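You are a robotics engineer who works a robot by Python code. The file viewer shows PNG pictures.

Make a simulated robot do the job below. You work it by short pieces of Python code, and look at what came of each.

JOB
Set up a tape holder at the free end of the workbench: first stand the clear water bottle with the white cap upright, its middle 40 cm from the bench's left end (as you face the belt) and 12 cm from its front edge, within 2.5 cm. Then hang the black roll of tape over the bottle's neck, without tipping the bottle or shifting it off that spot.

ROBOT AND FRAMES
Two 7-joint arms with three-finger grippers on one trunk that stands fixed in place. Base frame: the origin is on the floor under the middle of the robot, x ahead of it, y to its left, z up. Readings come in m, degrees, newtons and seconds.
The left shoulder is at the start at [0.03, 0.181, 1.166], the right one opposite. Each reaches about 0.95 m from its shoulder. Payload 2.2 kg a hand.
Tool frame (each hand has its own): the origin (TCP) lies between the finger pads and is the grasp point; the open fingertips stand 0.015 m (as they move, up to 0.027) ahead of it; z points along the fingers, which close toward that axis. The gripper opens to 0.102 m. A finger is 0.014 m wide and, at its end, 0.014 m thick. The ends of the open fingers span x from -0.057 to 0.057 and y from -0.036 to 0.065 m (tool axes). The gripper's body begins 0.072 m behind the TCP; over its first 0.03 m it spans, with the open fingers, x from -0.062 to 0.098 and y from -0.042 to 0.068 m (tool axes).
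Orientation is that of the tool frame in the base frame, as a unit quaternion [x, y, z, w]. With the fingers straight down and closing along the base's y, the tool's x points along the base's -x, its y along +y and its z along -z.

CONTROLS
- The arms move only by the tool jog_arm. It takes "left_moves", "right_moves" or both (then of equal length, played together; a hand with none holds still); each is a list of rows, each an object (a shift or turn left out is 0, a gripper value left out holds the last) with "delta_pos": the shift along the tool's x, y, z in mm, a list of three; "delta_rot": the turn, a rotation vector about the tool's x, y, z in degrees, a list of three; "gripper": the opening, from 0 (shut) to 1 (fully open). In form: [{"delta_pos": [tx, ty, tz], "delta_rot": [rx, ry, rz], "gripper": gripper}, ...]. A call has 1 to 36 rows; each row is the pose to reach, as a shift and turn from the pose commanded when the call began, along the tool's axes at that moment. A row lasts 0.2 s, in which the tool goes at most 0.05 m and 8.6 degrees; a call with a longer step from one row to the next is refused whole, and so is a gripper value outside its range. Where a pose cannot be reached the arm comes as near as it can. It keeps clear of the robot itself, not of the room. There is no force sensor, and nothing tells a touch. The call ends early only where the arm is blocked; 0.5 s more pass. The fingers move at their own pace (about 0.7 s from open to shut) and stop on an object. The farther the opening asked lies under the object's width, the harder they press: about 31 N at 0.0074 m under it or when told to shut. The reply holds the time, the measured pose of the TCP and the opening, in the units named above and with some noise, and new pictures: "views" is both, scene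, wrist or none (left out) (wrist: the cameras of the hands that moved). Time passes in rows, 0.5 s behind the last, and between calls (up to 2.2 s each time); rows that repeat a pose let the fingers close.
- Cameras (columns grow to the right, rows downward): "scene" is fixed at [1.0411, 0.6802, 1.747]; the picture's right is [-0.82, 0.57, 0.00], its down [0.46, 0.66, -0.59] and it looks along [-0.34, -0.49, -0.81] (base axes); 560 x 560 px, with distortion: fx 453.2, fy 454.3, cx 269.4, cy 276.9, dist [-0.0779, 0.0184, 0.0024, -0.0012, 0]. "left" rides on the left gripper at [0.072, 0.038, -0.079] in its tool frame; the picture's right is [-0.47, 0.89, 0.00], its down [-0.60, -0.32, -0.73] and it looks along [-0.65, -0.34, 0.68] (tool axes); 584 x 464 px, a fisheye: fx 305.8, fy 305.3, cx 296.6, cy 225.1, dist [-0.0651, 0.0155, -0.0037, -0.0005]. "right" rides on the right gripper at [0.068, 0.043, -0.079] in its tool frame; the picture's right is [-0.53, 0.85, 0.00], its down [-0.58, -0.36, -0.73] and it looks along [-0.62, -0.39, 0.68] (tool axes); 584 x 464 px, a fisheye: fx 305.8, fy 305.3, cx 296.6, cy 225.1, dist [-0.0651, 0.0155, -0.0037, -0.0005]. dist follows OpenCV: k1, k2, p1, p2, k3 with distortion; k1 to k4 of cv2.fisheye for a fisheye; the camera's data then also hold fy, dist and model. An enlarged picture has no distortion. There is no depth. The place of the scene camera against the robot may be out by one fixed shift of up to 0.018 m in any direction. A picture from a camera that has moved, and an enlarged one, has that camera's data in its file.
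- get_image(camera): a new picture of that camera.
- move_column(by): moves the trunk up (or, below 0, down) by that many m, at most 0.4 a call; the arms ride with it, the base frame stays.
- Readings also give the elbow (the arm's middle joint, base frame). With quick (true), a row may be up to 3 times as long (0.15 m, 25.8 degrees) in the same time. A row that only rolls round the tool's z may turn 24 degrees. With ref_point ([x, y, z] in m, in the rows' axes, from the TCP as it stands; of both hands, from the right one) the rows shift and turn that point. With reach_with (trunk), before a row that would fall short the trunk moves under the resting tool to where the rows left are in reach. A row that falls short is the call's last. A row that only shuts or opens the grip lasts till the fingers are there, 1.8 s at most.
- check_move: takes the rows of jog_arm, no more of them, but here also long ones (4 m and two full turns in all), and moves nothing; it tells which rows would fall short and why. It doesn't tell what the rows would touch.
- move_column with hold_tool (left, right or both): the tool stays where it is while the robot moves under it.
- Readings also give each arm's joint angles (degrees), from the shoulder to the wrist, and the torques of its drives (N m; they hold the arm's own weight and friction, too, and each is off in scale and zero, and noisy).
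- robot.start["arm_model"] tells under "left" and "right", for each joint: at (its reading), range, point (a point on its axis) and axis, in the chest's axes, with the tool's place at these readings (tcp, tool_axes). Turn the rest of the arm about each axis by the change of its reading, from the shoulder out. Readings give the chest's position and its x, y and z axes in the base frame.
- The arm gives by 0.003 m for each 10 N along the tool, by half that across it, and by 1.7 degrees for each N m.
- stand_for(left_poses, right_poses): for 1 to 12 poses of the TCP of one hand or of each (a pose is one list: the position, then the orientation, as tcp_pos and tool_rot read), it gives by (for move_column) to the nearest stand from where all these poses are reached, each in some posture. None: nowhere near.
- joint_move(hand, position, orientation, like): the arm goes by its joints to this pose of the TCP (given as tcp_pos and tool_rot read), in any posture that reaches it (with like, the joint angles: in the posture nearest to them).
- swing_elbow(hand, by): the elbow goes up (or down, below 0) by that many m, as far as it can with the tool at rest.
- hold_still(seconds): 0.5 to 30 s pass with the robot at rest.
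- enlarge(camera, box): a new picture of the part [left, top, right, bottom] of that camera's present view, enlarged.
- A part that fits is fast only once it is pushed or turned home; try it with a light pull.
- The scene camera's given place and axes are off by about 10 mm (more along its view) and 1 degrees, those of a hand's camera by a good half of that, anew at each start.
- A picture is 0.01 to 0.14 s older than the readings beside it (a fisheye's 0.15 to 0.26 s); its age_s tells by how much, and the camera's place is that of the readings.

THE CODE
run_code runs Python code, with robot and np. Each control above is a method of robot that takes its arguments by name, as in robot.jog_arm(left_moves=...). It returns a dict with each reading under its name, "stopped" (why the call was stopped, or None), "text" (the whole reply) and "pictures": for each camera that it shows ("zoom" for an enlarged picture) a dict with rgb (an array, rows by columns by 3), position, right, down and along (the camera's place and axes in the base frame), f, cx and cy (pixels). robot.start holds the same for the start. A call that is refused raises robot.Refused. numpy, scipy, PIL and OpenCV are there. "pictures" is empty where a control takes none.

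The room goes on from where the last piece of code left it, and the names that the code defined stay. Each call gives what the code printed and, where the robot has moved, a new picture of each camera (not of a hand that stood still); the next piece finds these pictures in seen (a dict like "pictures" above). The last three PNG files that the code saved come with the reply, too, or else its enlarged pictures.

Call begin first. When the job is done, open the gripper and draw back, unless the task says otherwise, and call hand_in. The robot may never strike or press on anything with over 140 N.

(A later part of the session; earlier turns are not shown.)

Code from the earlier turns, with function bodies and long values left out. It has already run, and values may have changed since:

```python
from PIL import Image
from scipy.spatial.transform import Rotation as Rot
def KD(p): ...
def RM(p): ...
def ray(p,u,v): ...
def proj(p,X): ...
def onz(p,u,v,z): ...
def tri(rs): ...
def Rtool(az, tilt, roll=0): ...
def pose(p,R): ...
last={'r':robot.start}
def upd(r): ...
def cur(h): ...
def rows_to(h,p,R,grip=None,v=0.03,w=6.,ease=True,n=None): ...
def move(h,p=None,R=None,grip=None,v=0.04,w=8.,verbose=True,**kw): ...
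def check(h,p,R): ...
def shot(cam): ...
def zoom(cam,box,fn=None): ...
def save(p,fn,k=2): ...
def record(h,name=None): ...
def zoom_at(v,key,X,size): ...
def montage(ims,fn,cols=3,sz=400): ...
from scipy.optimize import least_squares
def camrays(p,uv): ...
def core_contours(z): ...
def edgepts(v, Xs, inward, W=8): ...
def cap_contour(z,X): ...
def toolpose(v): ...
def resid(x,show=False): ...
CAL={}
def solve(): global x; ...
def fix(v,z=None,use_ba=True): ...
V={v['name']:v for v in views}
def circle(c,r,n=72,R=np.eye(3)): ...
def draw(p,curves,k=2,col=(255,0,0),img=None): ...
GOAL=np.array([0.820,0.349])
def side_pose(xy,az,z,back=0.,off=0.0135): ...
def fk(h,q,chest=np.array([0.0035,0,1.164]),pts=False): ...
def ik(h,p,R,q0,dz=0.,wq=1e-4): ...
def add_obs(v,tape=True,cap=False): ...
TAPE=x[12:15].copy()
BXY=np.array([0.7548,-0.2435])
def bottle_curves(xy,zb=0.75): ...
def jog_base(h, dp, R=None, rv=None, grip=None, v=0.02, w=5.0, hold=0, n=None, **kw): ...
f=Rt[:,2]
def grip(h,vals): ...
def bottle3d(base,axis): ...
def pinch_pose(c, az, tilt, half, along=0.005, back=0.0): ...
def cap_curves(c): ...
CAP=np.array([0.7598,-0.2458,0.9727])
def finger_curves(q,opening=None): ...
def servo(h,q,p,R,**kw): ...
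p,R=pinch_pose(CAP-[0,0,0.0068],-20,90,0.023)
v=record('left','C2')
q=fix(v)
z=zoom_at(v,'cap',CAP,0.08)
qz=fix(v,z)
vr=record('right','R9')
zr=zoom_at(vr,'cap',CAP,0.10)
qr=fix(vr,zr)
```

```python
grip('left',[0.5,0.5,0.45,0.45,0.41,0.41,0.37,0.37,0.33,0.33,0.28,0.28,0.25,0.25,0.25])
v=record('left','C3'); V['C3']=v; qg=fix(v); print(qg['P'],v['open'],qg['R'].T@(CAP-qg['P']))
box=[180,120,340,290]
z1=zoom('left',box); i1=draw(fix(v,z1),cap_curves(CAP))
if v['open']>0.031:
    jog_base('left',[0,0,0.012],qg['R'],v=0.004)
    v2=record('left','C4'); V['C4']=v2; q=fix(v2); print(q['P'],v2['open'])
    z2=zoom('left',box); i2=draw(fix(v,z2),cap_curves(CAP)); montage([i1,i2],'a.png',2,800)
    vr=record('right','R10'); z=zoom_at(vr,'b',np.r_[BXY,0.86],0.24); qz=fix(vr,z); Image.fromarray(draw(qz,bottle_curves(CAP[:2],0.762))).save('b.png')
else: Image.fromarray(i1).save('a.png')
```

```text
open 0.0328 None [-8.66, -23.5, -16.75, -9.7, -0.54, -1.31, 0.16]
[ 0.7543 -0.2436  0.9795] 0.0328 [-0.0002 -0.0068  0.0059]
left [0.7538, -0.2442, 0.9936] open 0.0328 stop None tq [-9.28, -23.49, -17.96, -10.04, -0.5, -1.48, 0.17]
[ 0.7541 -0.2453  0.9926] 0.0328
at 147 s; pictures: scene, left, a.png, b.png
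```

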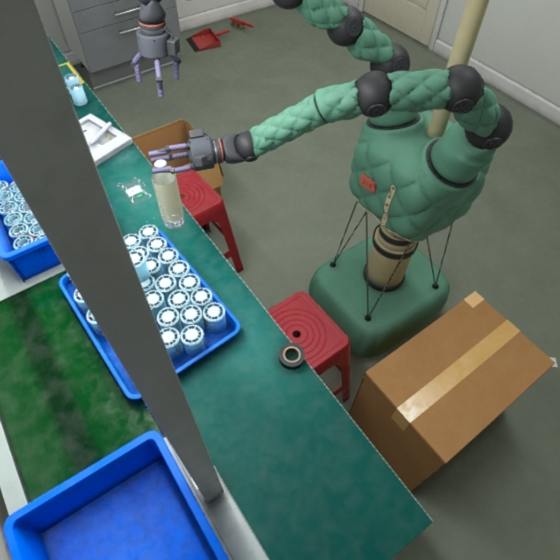

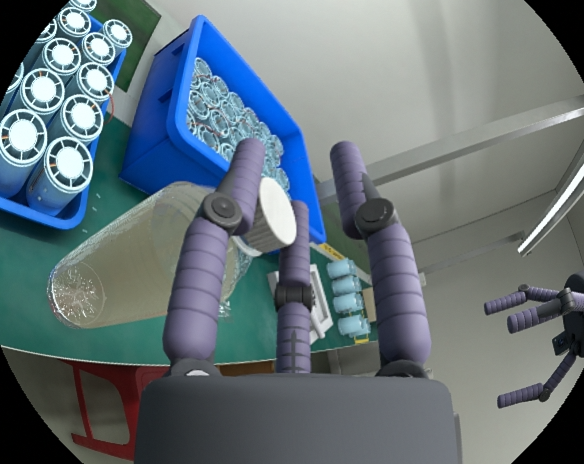

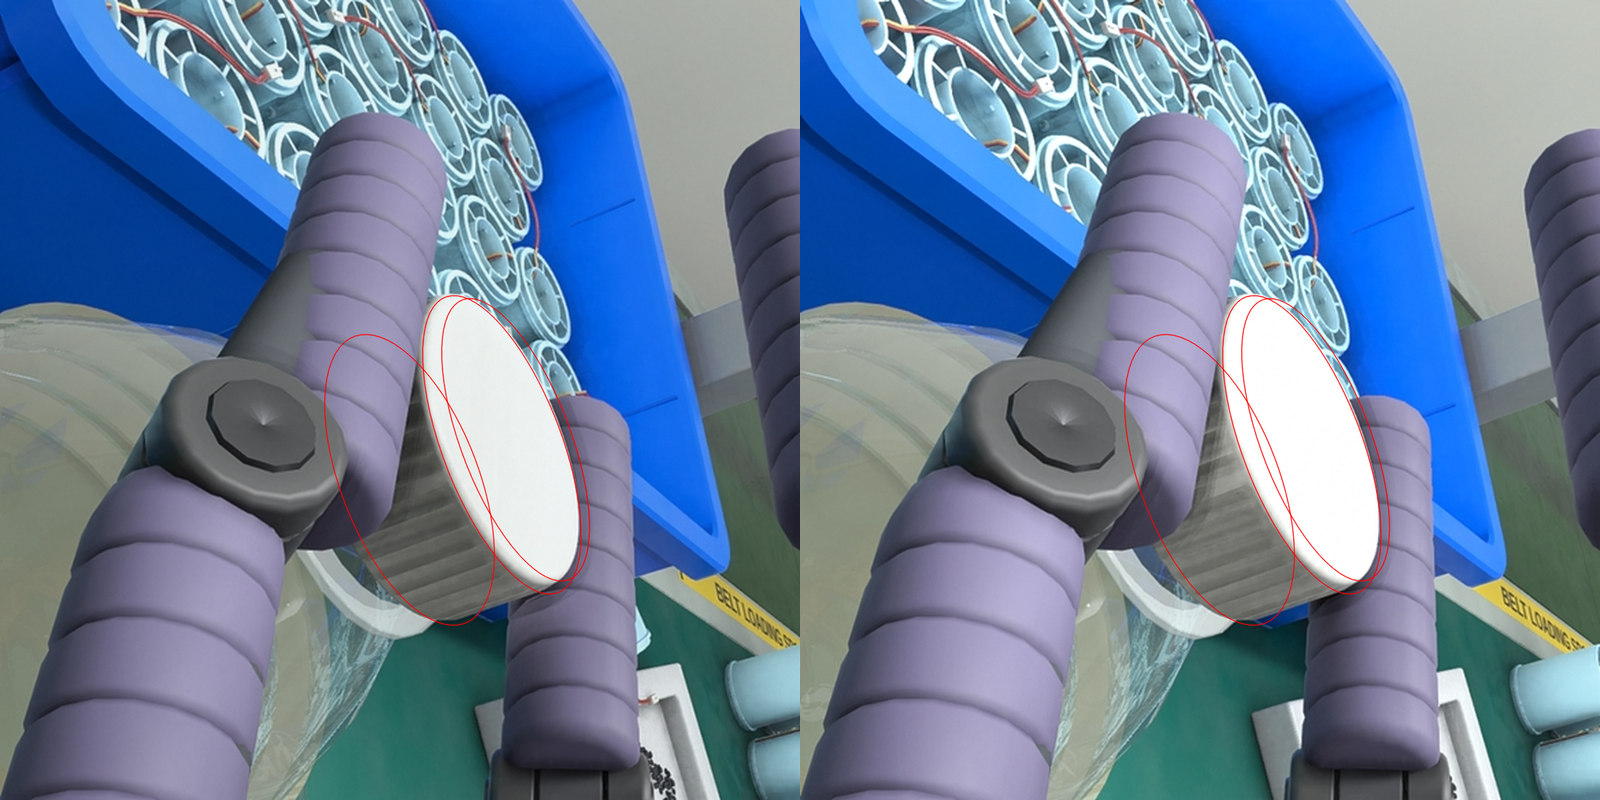

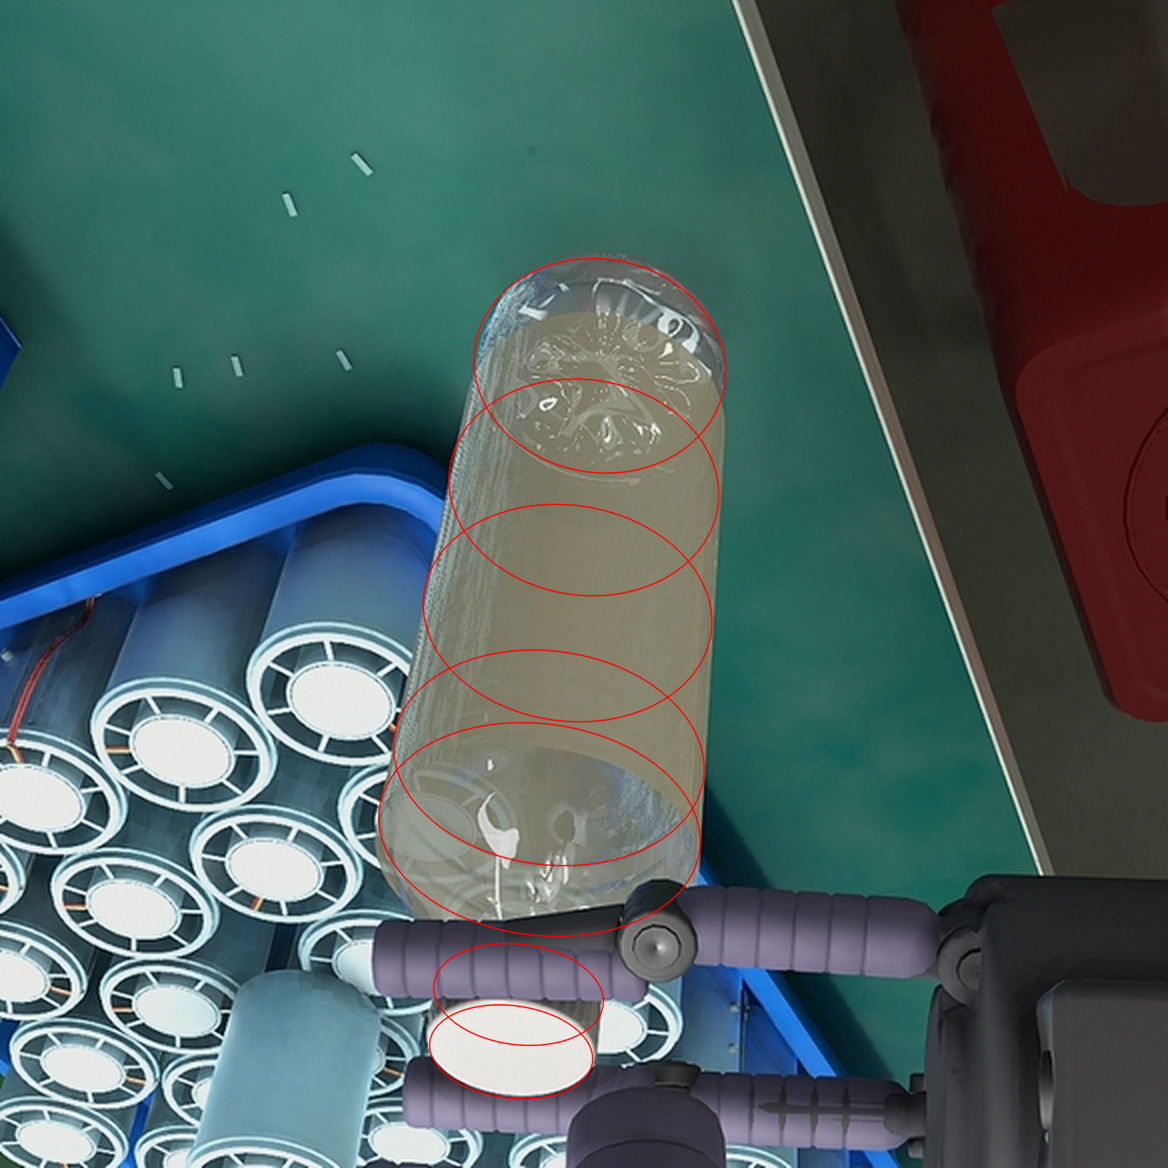

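```python
qa,qb=fix(V['L1']),fix(V['L0'])
print('tray corners',onz(qa,245,207,0.78),onz(qb,270,162,0.78),onz(qa,335,295,0.78),onz(qb,153,232,0.78))
capT=qg['R'].T@(CAP-qg['P'])
def carry_pose(xy,az,lift):
    R=Rot.from_euler('z',az+20,degrees=True).as_matrix()@Rtool(-20,90,90)
    return np.r_[xy,CAP[2]+lift]-R@capT,R
way=[([0.748,-0.243],-20,0.05),([0.745,-0.03],-10,0.05),([0.748,0.20],0,0.05),([0.77,0.30],6,0.05),(GOAL,10,0.05)]
for w in way: print(w,check('left',*carry_pose(*w)))
move('left',*carry_pose(*way[0]),v=0.012)
move('left',*carry_pose(*way[1]),v=0.02,w=2)
z2=zoom('left',box); Image.fromarray(draw(fix(V['C3'],z2),cap_curves(CAP))).save('a.png')
```

```text
tray corners [0.787 0.177 0.78 ] [0.7881 0.171  0.78  ] [1.0787 0.1955 0.78  ] [ 0.8213 -0.2294  0.78  ]
([0.748, -0.243], -20, 0.05) every row is in reach
([0.745, -0.03], -10, 0.05) every row is in reach
([0.748, 0.2], 0, 0.05) every row is in reach
([0.77, 0.3], 6, 0.05) every row is in reach
(array([0.82 , 0.349]), 10, 0.05) every row is in reach
left at [ 0.7443 -0.2414  1.0282] err mm [ 1.8 -0.6 -1.3] rot [-0.   0.1  0. ] open 0.0328 stop None
left at [ 0.7391 -0.028   1.0305] err mm [-0.1  0.8  1. ] rot [ 0.1 -0.2  0. ] open 0.0328 stop None
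at 157 s; pictures: scene, left, a.png
```

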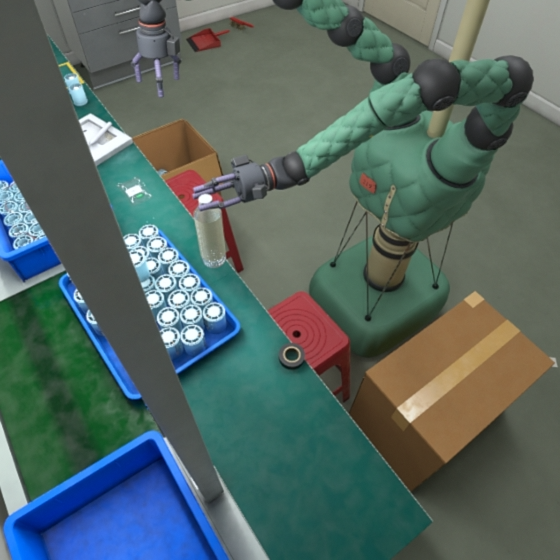

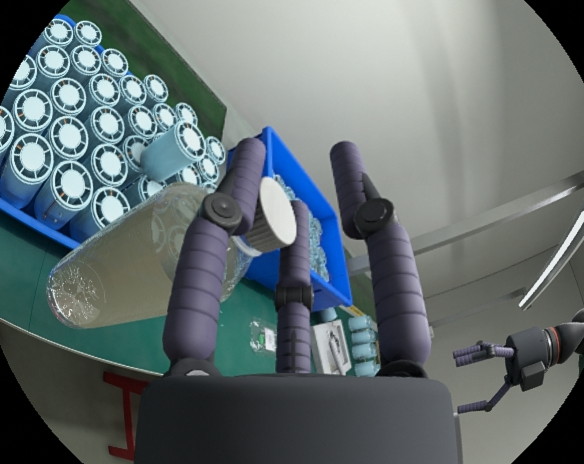

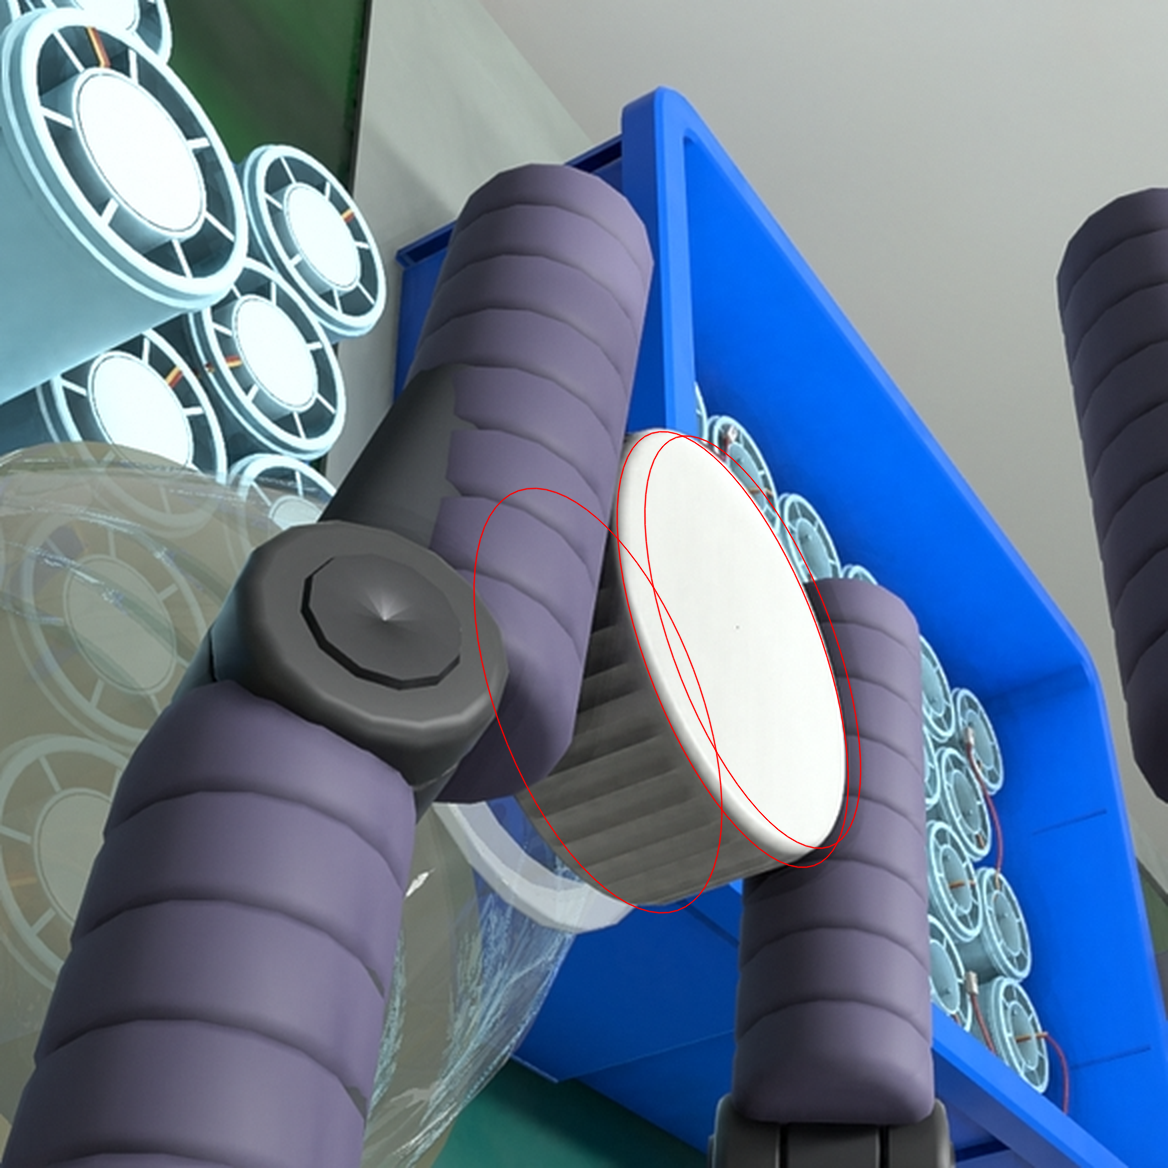

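```python
move('left',*carry_pose([0.735,0.22],0,0.06),v=0.02,w=2)
move('left',*carry_pose(GOAL,10,0.06),v=0.015,w=2)
move('left',*carry_pose(GOAL,10,0.012),v=0.01,w=2)
v=record('left','G0'); V['G0']=v; q=fix(v)
print(q['P']+q['R']@capT, Rot.from_matrix(carry_pose(GOAL,10,0)[1]@q['R'].T).as_rotvec(degrees=True))
cw=q['P']+q['R']@capT
edges=[np.c_[np.full(60,0.7017),np.linspace(0,0.7485,60),np.full(60,0.75)],np.c_[np.linspace(0.7017,1.0,30),np.full(30,0.7485),np.full(30,0.75)]]
Image.fromarray(draw(q,bottle_curves(cw[:2],cw[2]-0.2227)+edges+[circle(TAPE,0.031)])).save('a.png')
z2=zoom('left',box); Image.fromarray(draw(fix(V['C3'],z2),cap_curves(CAP),k=1.2)).save('b.png')
```

```text
left at [0.7279 0.2215 1.0396] err mm [-1.2  1.3  0.1] rot [ 0.  -0.1 -0.1] open 0.0328 stop None
left at [0.8132 0.3482 1.0395] err mm [-0.9  0.1  0. ] rot [ 0.1  0.3 -0.1] open 0.0328 stop None
left at [0.8147 0.3456 0.9914] err mm [ 0.6 -2.5 -0.1] rot [-0.  -0.2  0.5] open 0.0323 stop None
[0.8203 0.3464 0.9835] [ 0.1584  0.1914 -0.376 ]
at 173 s; pictures: scene, left, a.png, b.png
```

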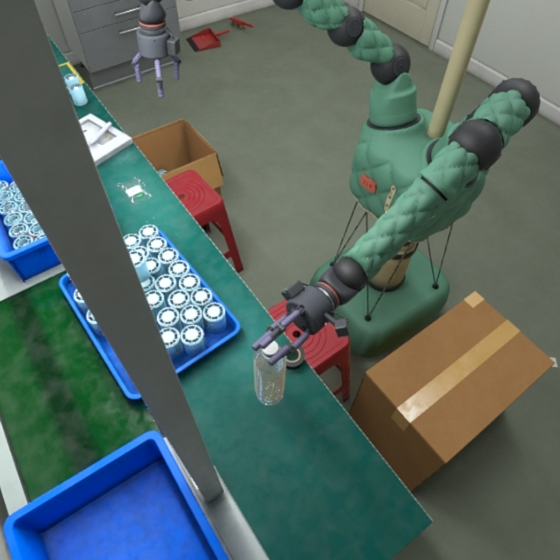

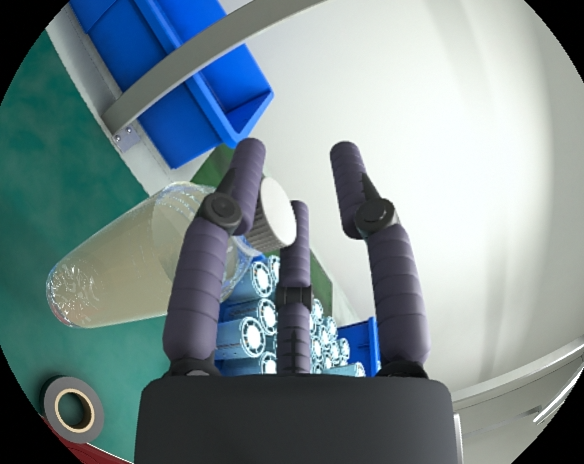

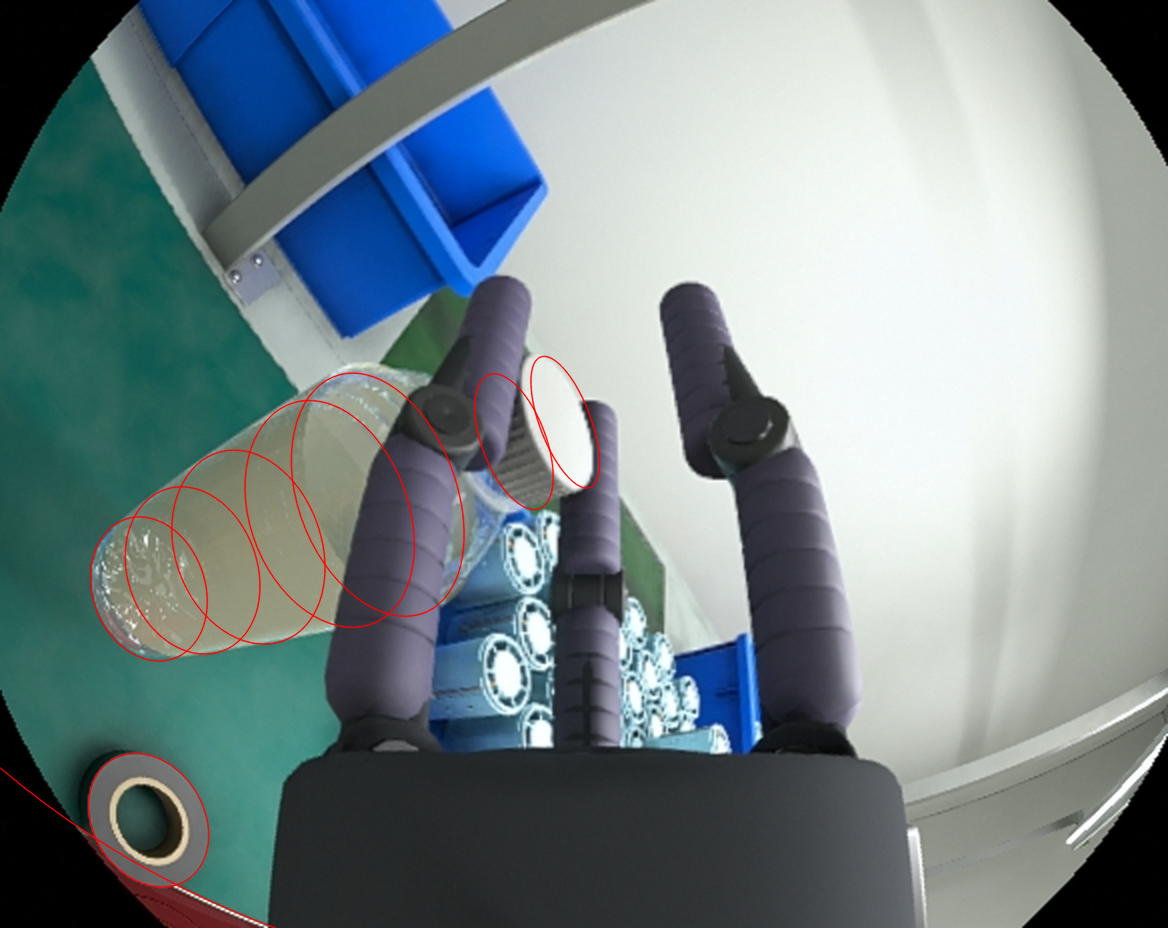

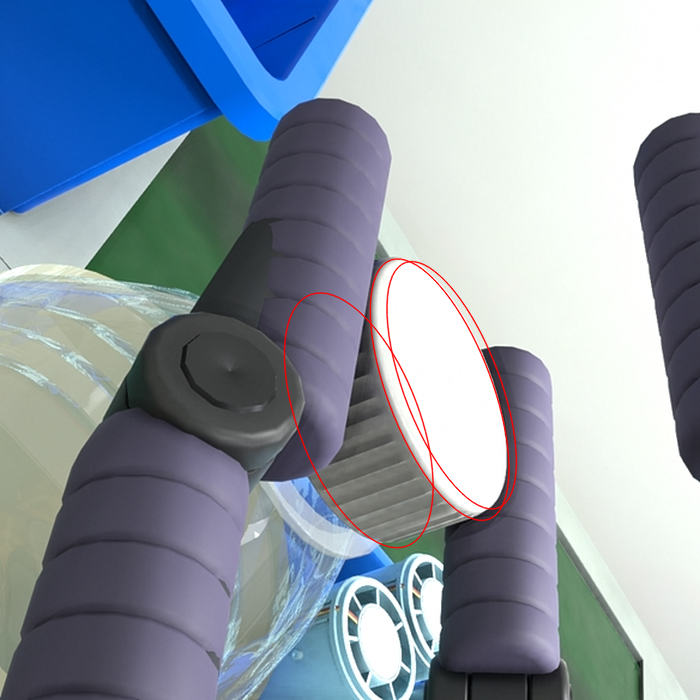

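```python
print(last['r']['left_joint torques'])
jog_base('left',[0,0.002,-0.007],q['R'],v=0.003)
for i in range(3):
    jog_base('left',[0,0,-0.0017],q['R'],v=0.002,hold=1)
    v=record('left',f'G{1+i}'); q=fix(v); print(q['P']+q['R']@capT)
z2=zoom('left',box); Image.fromarray(draw(fix(V['C3'],z2),cap_curves(CAP),k=1.2)).save('b.png')
z=zoom('scene',[235,330,315,410]); save(z,'c.png',1.6)
```

```text
[-9.57, -22.32, -17.29, -8.7, -0.33, -1.56, 0.12]
left [0.8153, 0.348, 0.9841] open 0.0327 stop None tq [-8.85, -21.81, -17.24, -9.81, -0.39, -1.66, 0.21]
left [0.8167, 0.3487, 0.9825] open 0.0327 stop None tq [-8.8, -22.07, -17.31, -9.89, -0.43, -1.69, 0.31]
[0.8216 0.3488 0.9753]
left [0.8156, 0.3488, 0.98] open 0.0327 stop None tq [-9.08, -21.9, -16.77, -9.3, -0.53, -1.69, 0.27]
[0.8207 0.3491 0.973 ]
left [0.8151, 0.3491, 0.98] open 0.0327 stop None tq [-7.96, -19.38, -14.36, -7.76, -0.24, -1.03, 0.28]
[0.8202 0.3498 0.9729]
at 186 s; pictures: scene, left, b.png, c.png
```

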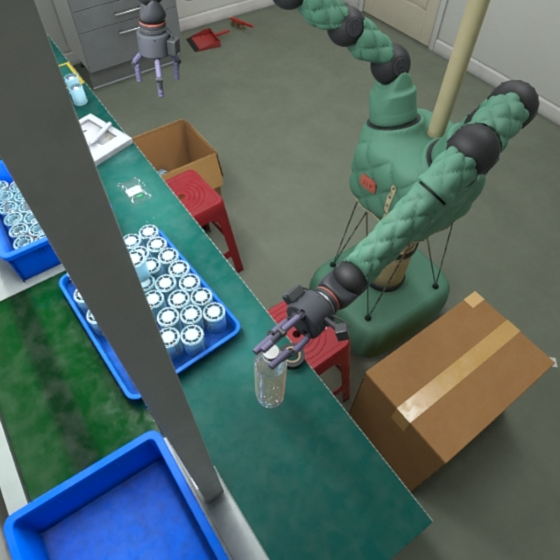

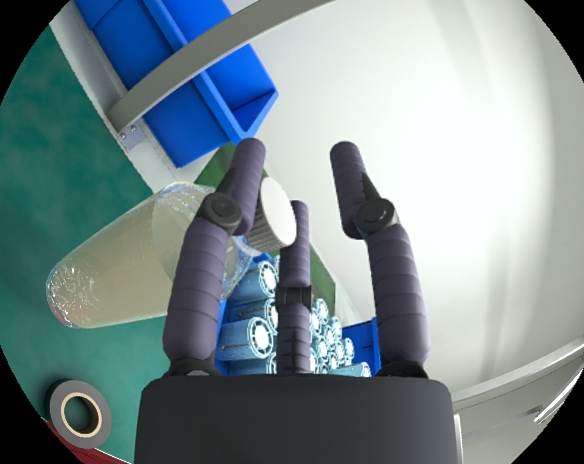

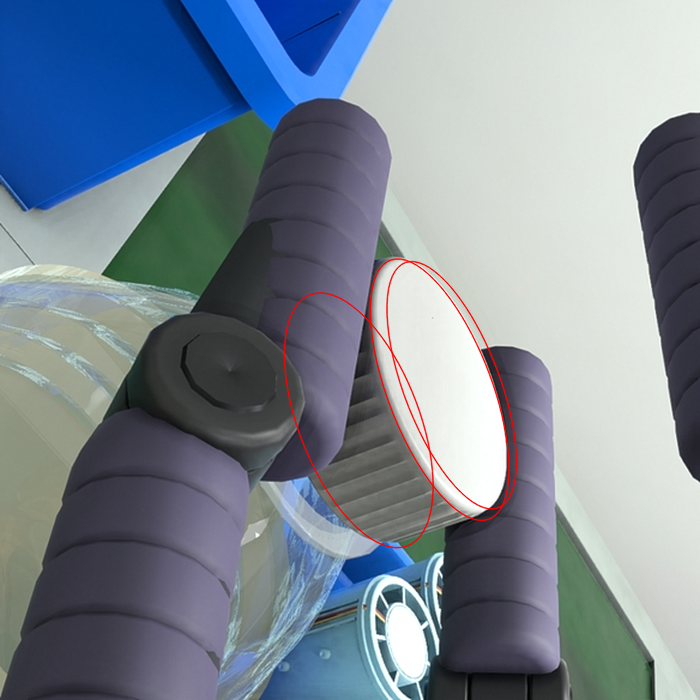

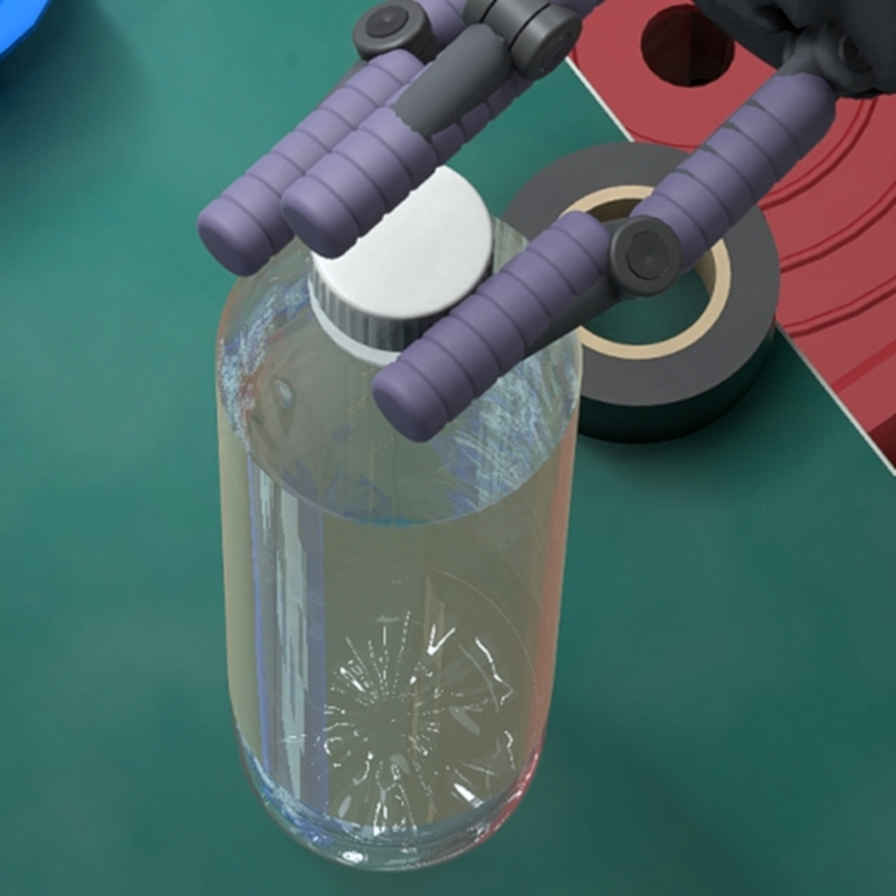

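```python
grip('left',[0.33,0.38,0.42,0.46,0.5,0.55,0.6,0.6])
v=record('left','G5'); q=fix(v); print(q['P'])
fz=q['R'][:,2]
jog_base('left',-0.07*fz+[0,0,0.004],q['R'],v=0.012)
v=record('left','G6'); V['G6']=v; q=fix(v); CAP2=np.array([0.8205,0.3495,0.9727])
z=zoom_at(v,'cap',CAP2,0.08); qz=fix(v,z)
montage([draw(q,bottle_curves(CAP2[:2])+edges),draw(qz,cap_curves(CAP2))],'a.png',2,800)
```

```text
open 0.0593 None [-8.89, -21.22, -16.66, -8.81, -0.42, -1.37, 0.18]
[0.8151 0.3491 0.9773]
left [0.7459, 0.3358, 0.9824] open 0.0593 stop None tq [-8.05, -19.27, -15.31, -8.18, -0.4, -1.6, 0.23]
at 193 s; pictures: scene, left, a.png
```

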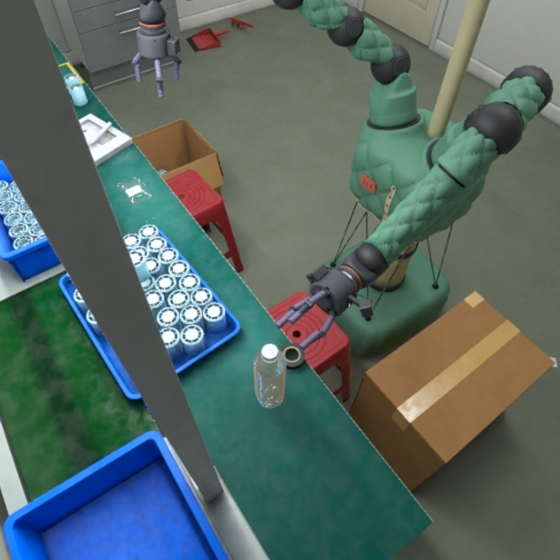

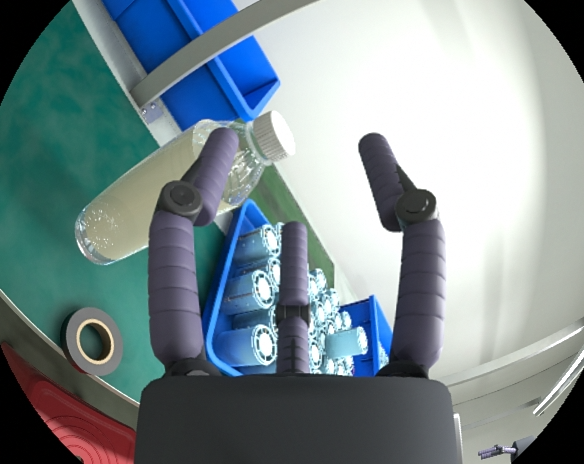

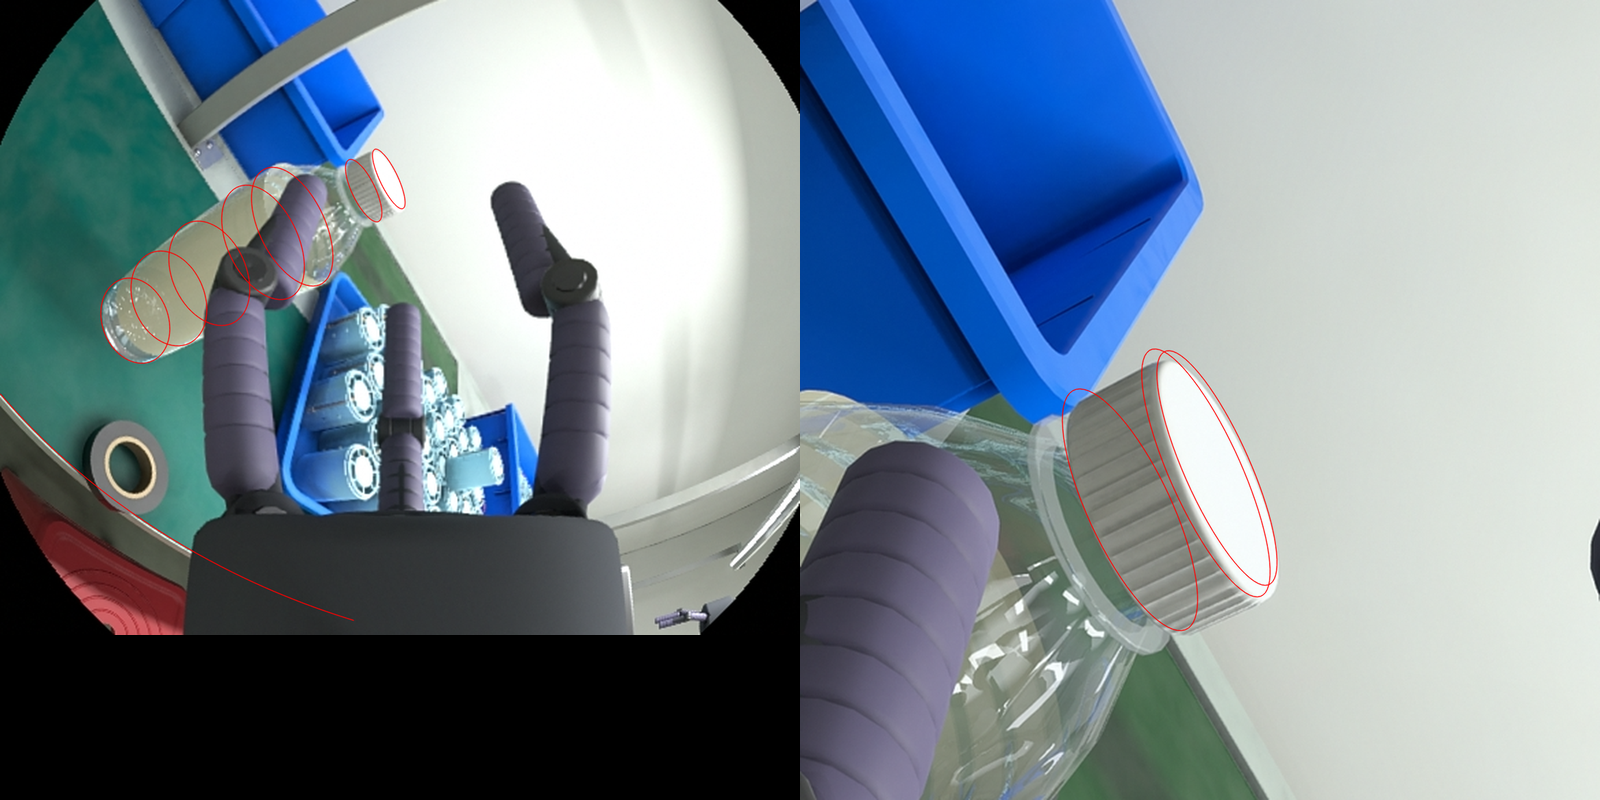

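```python
TAPE=np.array([0.7251,0.2993,0.7688])
gp=np.array([TAPE[0],TAPE[1],0.7615])
p,R=pinch_pose(gp+[0,0,0.18],0,90,0.038,along=0.008,back=0.07); move('left',p,R,grip=0.9,v=0.025)
p,R=pinch_pose(gp+[0,0,0.03],0,90,0.038,along=0.008,back=0.07); print(check('left',p,R)); move('left',p,R,v=0.025)
def tape_curves(c,R=np.eye(3)):
    n=R[:,2]; return [circle(c,0.031,R=R),circle(c,0.0175,R=R),circle(c-0.019*n,0.031,R=R)]
v=record('left','T0'); V['T0']=v; q=fix(v); z=zoom_at(v,'tape',TAPE,0.12); qz=fix(v,z)
montage([draw(q,tape_curves(TAPE)+edges+finger_curves(q)),draw(qz,tape_curves(TAPE)+edges[:1])],'a.png',2,800)
print(last['r']['left_joint angles'])
```

```text
left at [0.6463 0.2995 0.9627] err mm [-0.8  0.2 -0.7] rot [ 0.   0.1 -0.1] open 0.0898 stop None
every row is in reach
left at [0.6488 0.3006 0.8141] err mm [1.7 1.3 0.7] rot [-0.2 -0.3 -0.1] open 0.0898 stop None
[27.1, 30.4, 61.8, 67.8, -28.7, -72.7, -100.4]
at 198 s; pictures: scene, left, a.png
```

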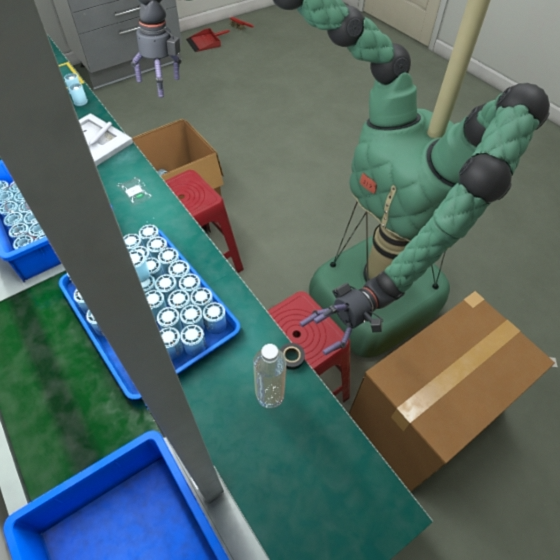

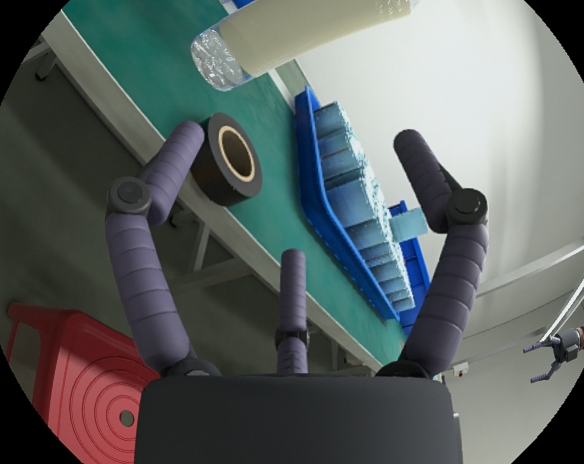

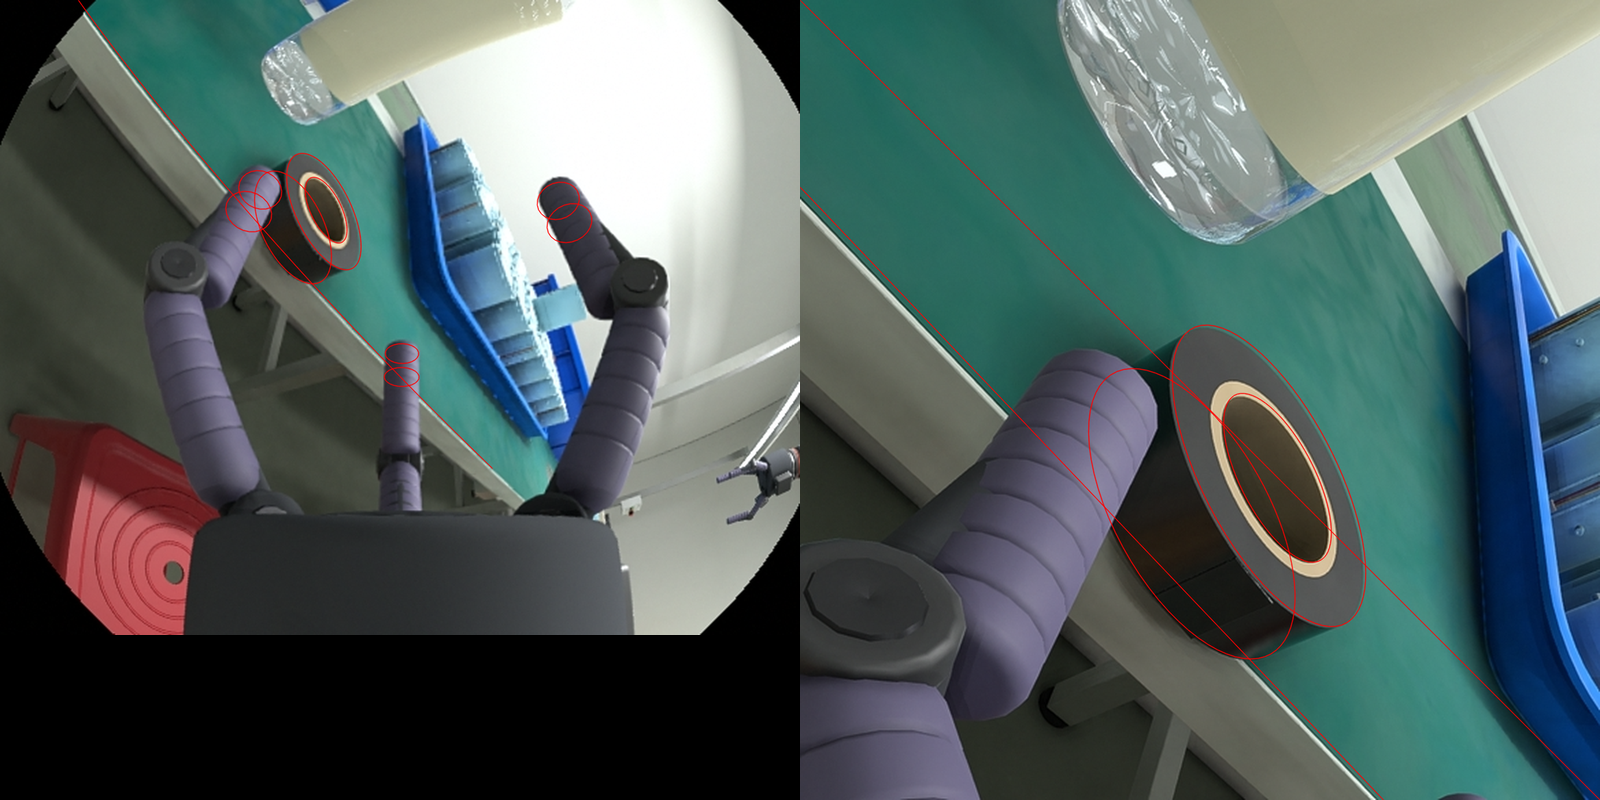

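```python
def fit_tape(z,c0,n0,fixn=False):
    # pose of the tape's top face in the left tool frame
    t,Rc=CAL['left']; co,ci=core_contours(z)
    a=camrays(z,co)@Rc.T; b=camrays(z,ci)@Rc.T
    n0=np.array(n0,float); e1=np.cross(n0,[1,0,0]); e1/=np.linalg.norm(e1); e2=np.cross(n0,e1)
    def nrm(y): 
        n=n0+y[3]*e1+y[4]*e2; return n/np.linalg.norm(n)
    def fr(y):
        n=nrm(y); out=[]
        for d,r in((a,0.0203),(b,0.0176)):
            X=t+d*(((y[:3]-t)@n)/(d@n))[:,None]; out.append(np.linalg.norm(X-y[:3],axis=1)-r)
        out=np.concatenate(out)*1e4
        return np.r_[out,y[3:]*(1e4 if fixn else 0)]
    s=least_squares(fr,np.r_[c0,0,0],loss='soft_l1',x_scale=[1e-3]*3+[1e-2]*2)
    return s.x[:3],nrm(s.x),np.std(s.fun)/10
print(q['R'].T@(TAPE-q['P']),fit_tape(z,q['R'].T@(TAPE-q['P']),q['R'].T@[0,0,1]))
p,R=pinch_pose(gp+[0,0,0.008],0,90,0.038,along=0.008,back=0.05); servo('left',q,p,R,v=0.012)
v=record('left','T1'); q=fix(v); z=zoom_at(v,'tape',TAPE,0.10)
print(q['R'].T@(TAPE-q['P']),fit_tape(z,q['R'].T@(TAPE-q['P']),q['R'].T@[0,0,1]))
p,R=pinch_pose(gp+[0,0,0.008],0,90,0.038,along=0.008); servo('left',q,p,R,v=0.01)
v=record('left','T2'); q=fix(v); z=zoom_at(v,'tape',TAPE,0.10); qz=fix(v,z)
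print(q['R'].T@(TAPE-q['P']),fit_tape(z,q['R'].T@(TAPE-q['P']),q['R'].T@[0,0,1]))
montage([draw(q,tape_curves(TAPE)+finger_curves(q)),draw(qz,tape_curves(TAPE))],'a.png',2,800)
zs=zoom('scene',[260,320,330,390]); save(zs,'c.png',1.5)
```

```text
[-0.0001 -0.0432  0.0773] (array([-0.0008, -0.0445,  0.0784]), array([-0.0011,  1.    ,  0.0055]), np.float64(0.1614763678317254))
left [0.6676, 0.2994, 0.7931] open 0.0898 stop None tq [-7.42, -19.39, -11.59, -4.28, -0.29, -1.42, 0.25]
[-0.0003 -0.0244  0.0574] (array([-0.0006, -0.0249,  0.0586]), array([ 0.0037,  1.    , -0.0022]), np.float64(0.14964250207670554))
left [0.7182, 0.2994, 0.7934] open 0.0898 stop None tq [-8.82, -20.28, -12.92, -6.44, -0.1, -1.36, 0.24]
[ 0.0003 -0.0235  0.0075] (array([ 0.0006, -0.0235,  0.0087]), array([ 0.0037,  1.    , -0.0018]), np.float64(0.1234962525058515))
at 203 s; pictures: scene, left, a.png, c.png
```

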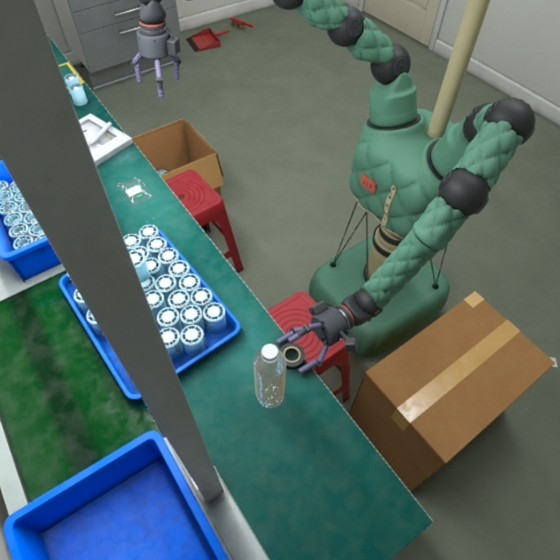

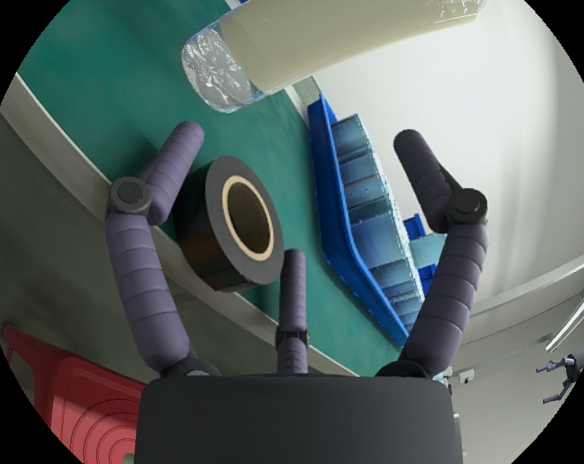

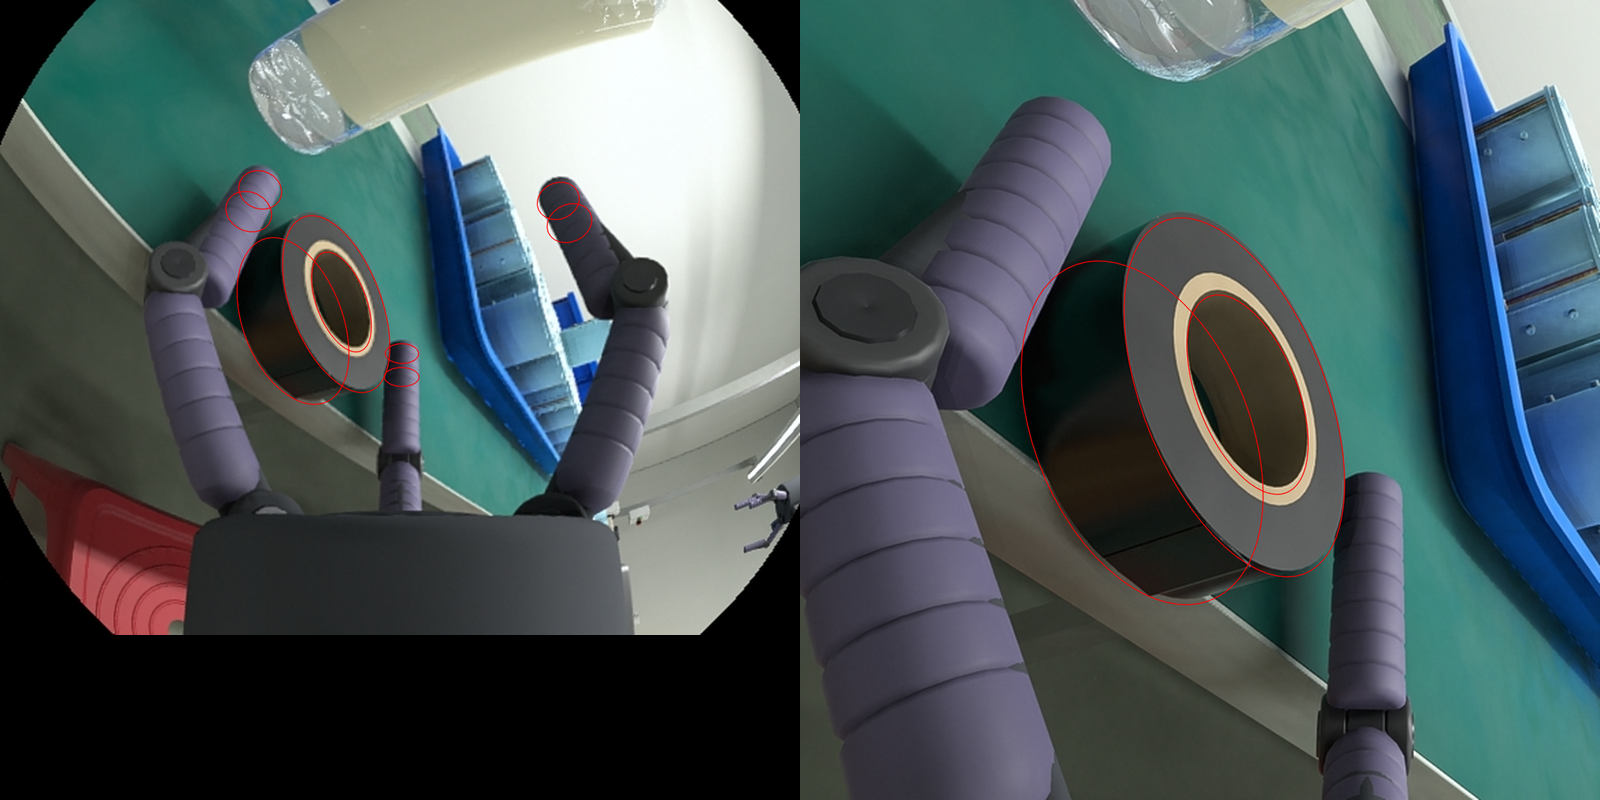

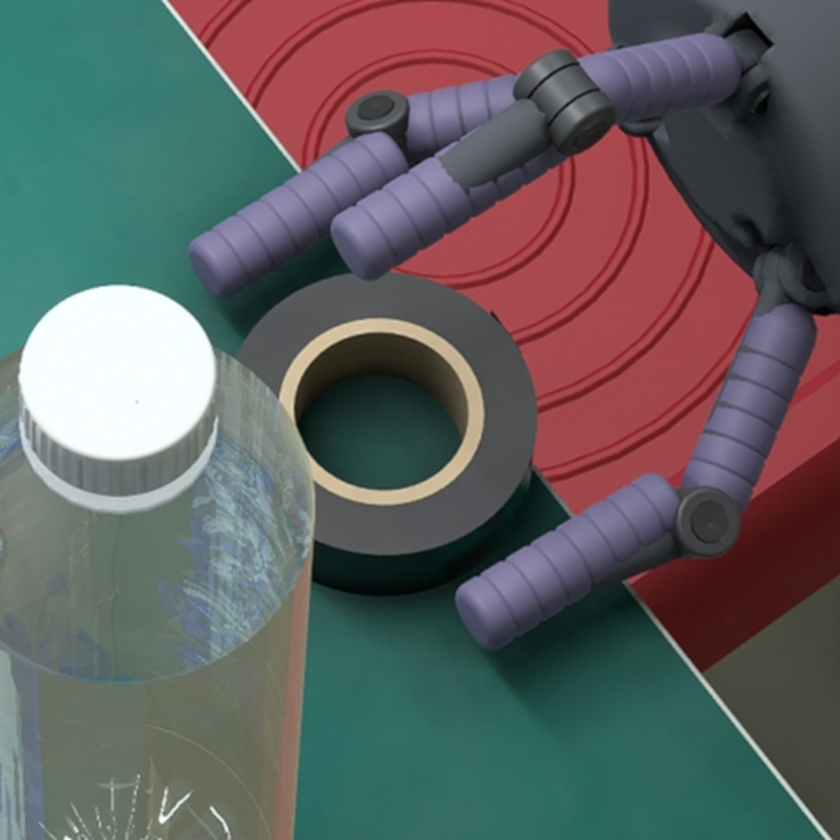

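```python
grip('left',[0.84,0.79,0.79])
jog_base('left',q['R']@np.array([0.0004,-0.0092,0.002]),q['R'],v=0.003)
v=record('left','T3'); q=fix(v); z=zoom_at(v,'tape',TAPE,0.10)
c,n,e=fit_tape(z,q['R'].T@(TAPE-q['P']),[0,1,0]); print(c,n,e)
grip('left',[0.75,0.75,0.72,0.72,0.69,0.66,0.62,0.60])
v=record('left','T4'); V['T4']=v; q=fix(v); z=zoom_at(v,'tape',TAPE,0.10); qz=fix(v,z)
print(fit_tape(z,c,[0,1,0]))
montage([draw(q,tape_curves(TAPE)+finger_curves(q)),draw(qz,tape_curves(TAPE))],'a.png',2,800)
zs=zoom('scene',[260,320,330,390]); save(zs,'c.png',1.5)
```

```text
open 0.0787 None [-8.59, -20.29, -12.54, -5.3, -0.12, -1.49, 0.18]
left [0.7203, 0.2989, 0.7832] open 0.0787 stop None tq [-8.14, -19.89, -13.08, -5.96, -0.27, -1.4, 0.15]
[-0.0003 -0.0139  0.0059] [0.0054 1.     0.0048] 0.13076774429426058
open 0.0682 None [-8.79, -20.83, -12.54, -6.03, -0.21, -1.6, 0.12]
(array([ 0.0007, -0.0136,  0.0071]), array([0.0095, 1.    , 0.0014]), np.float64(0.13032698878422436))
at 222 s; pictures: scene, left, a.png, c.png
```

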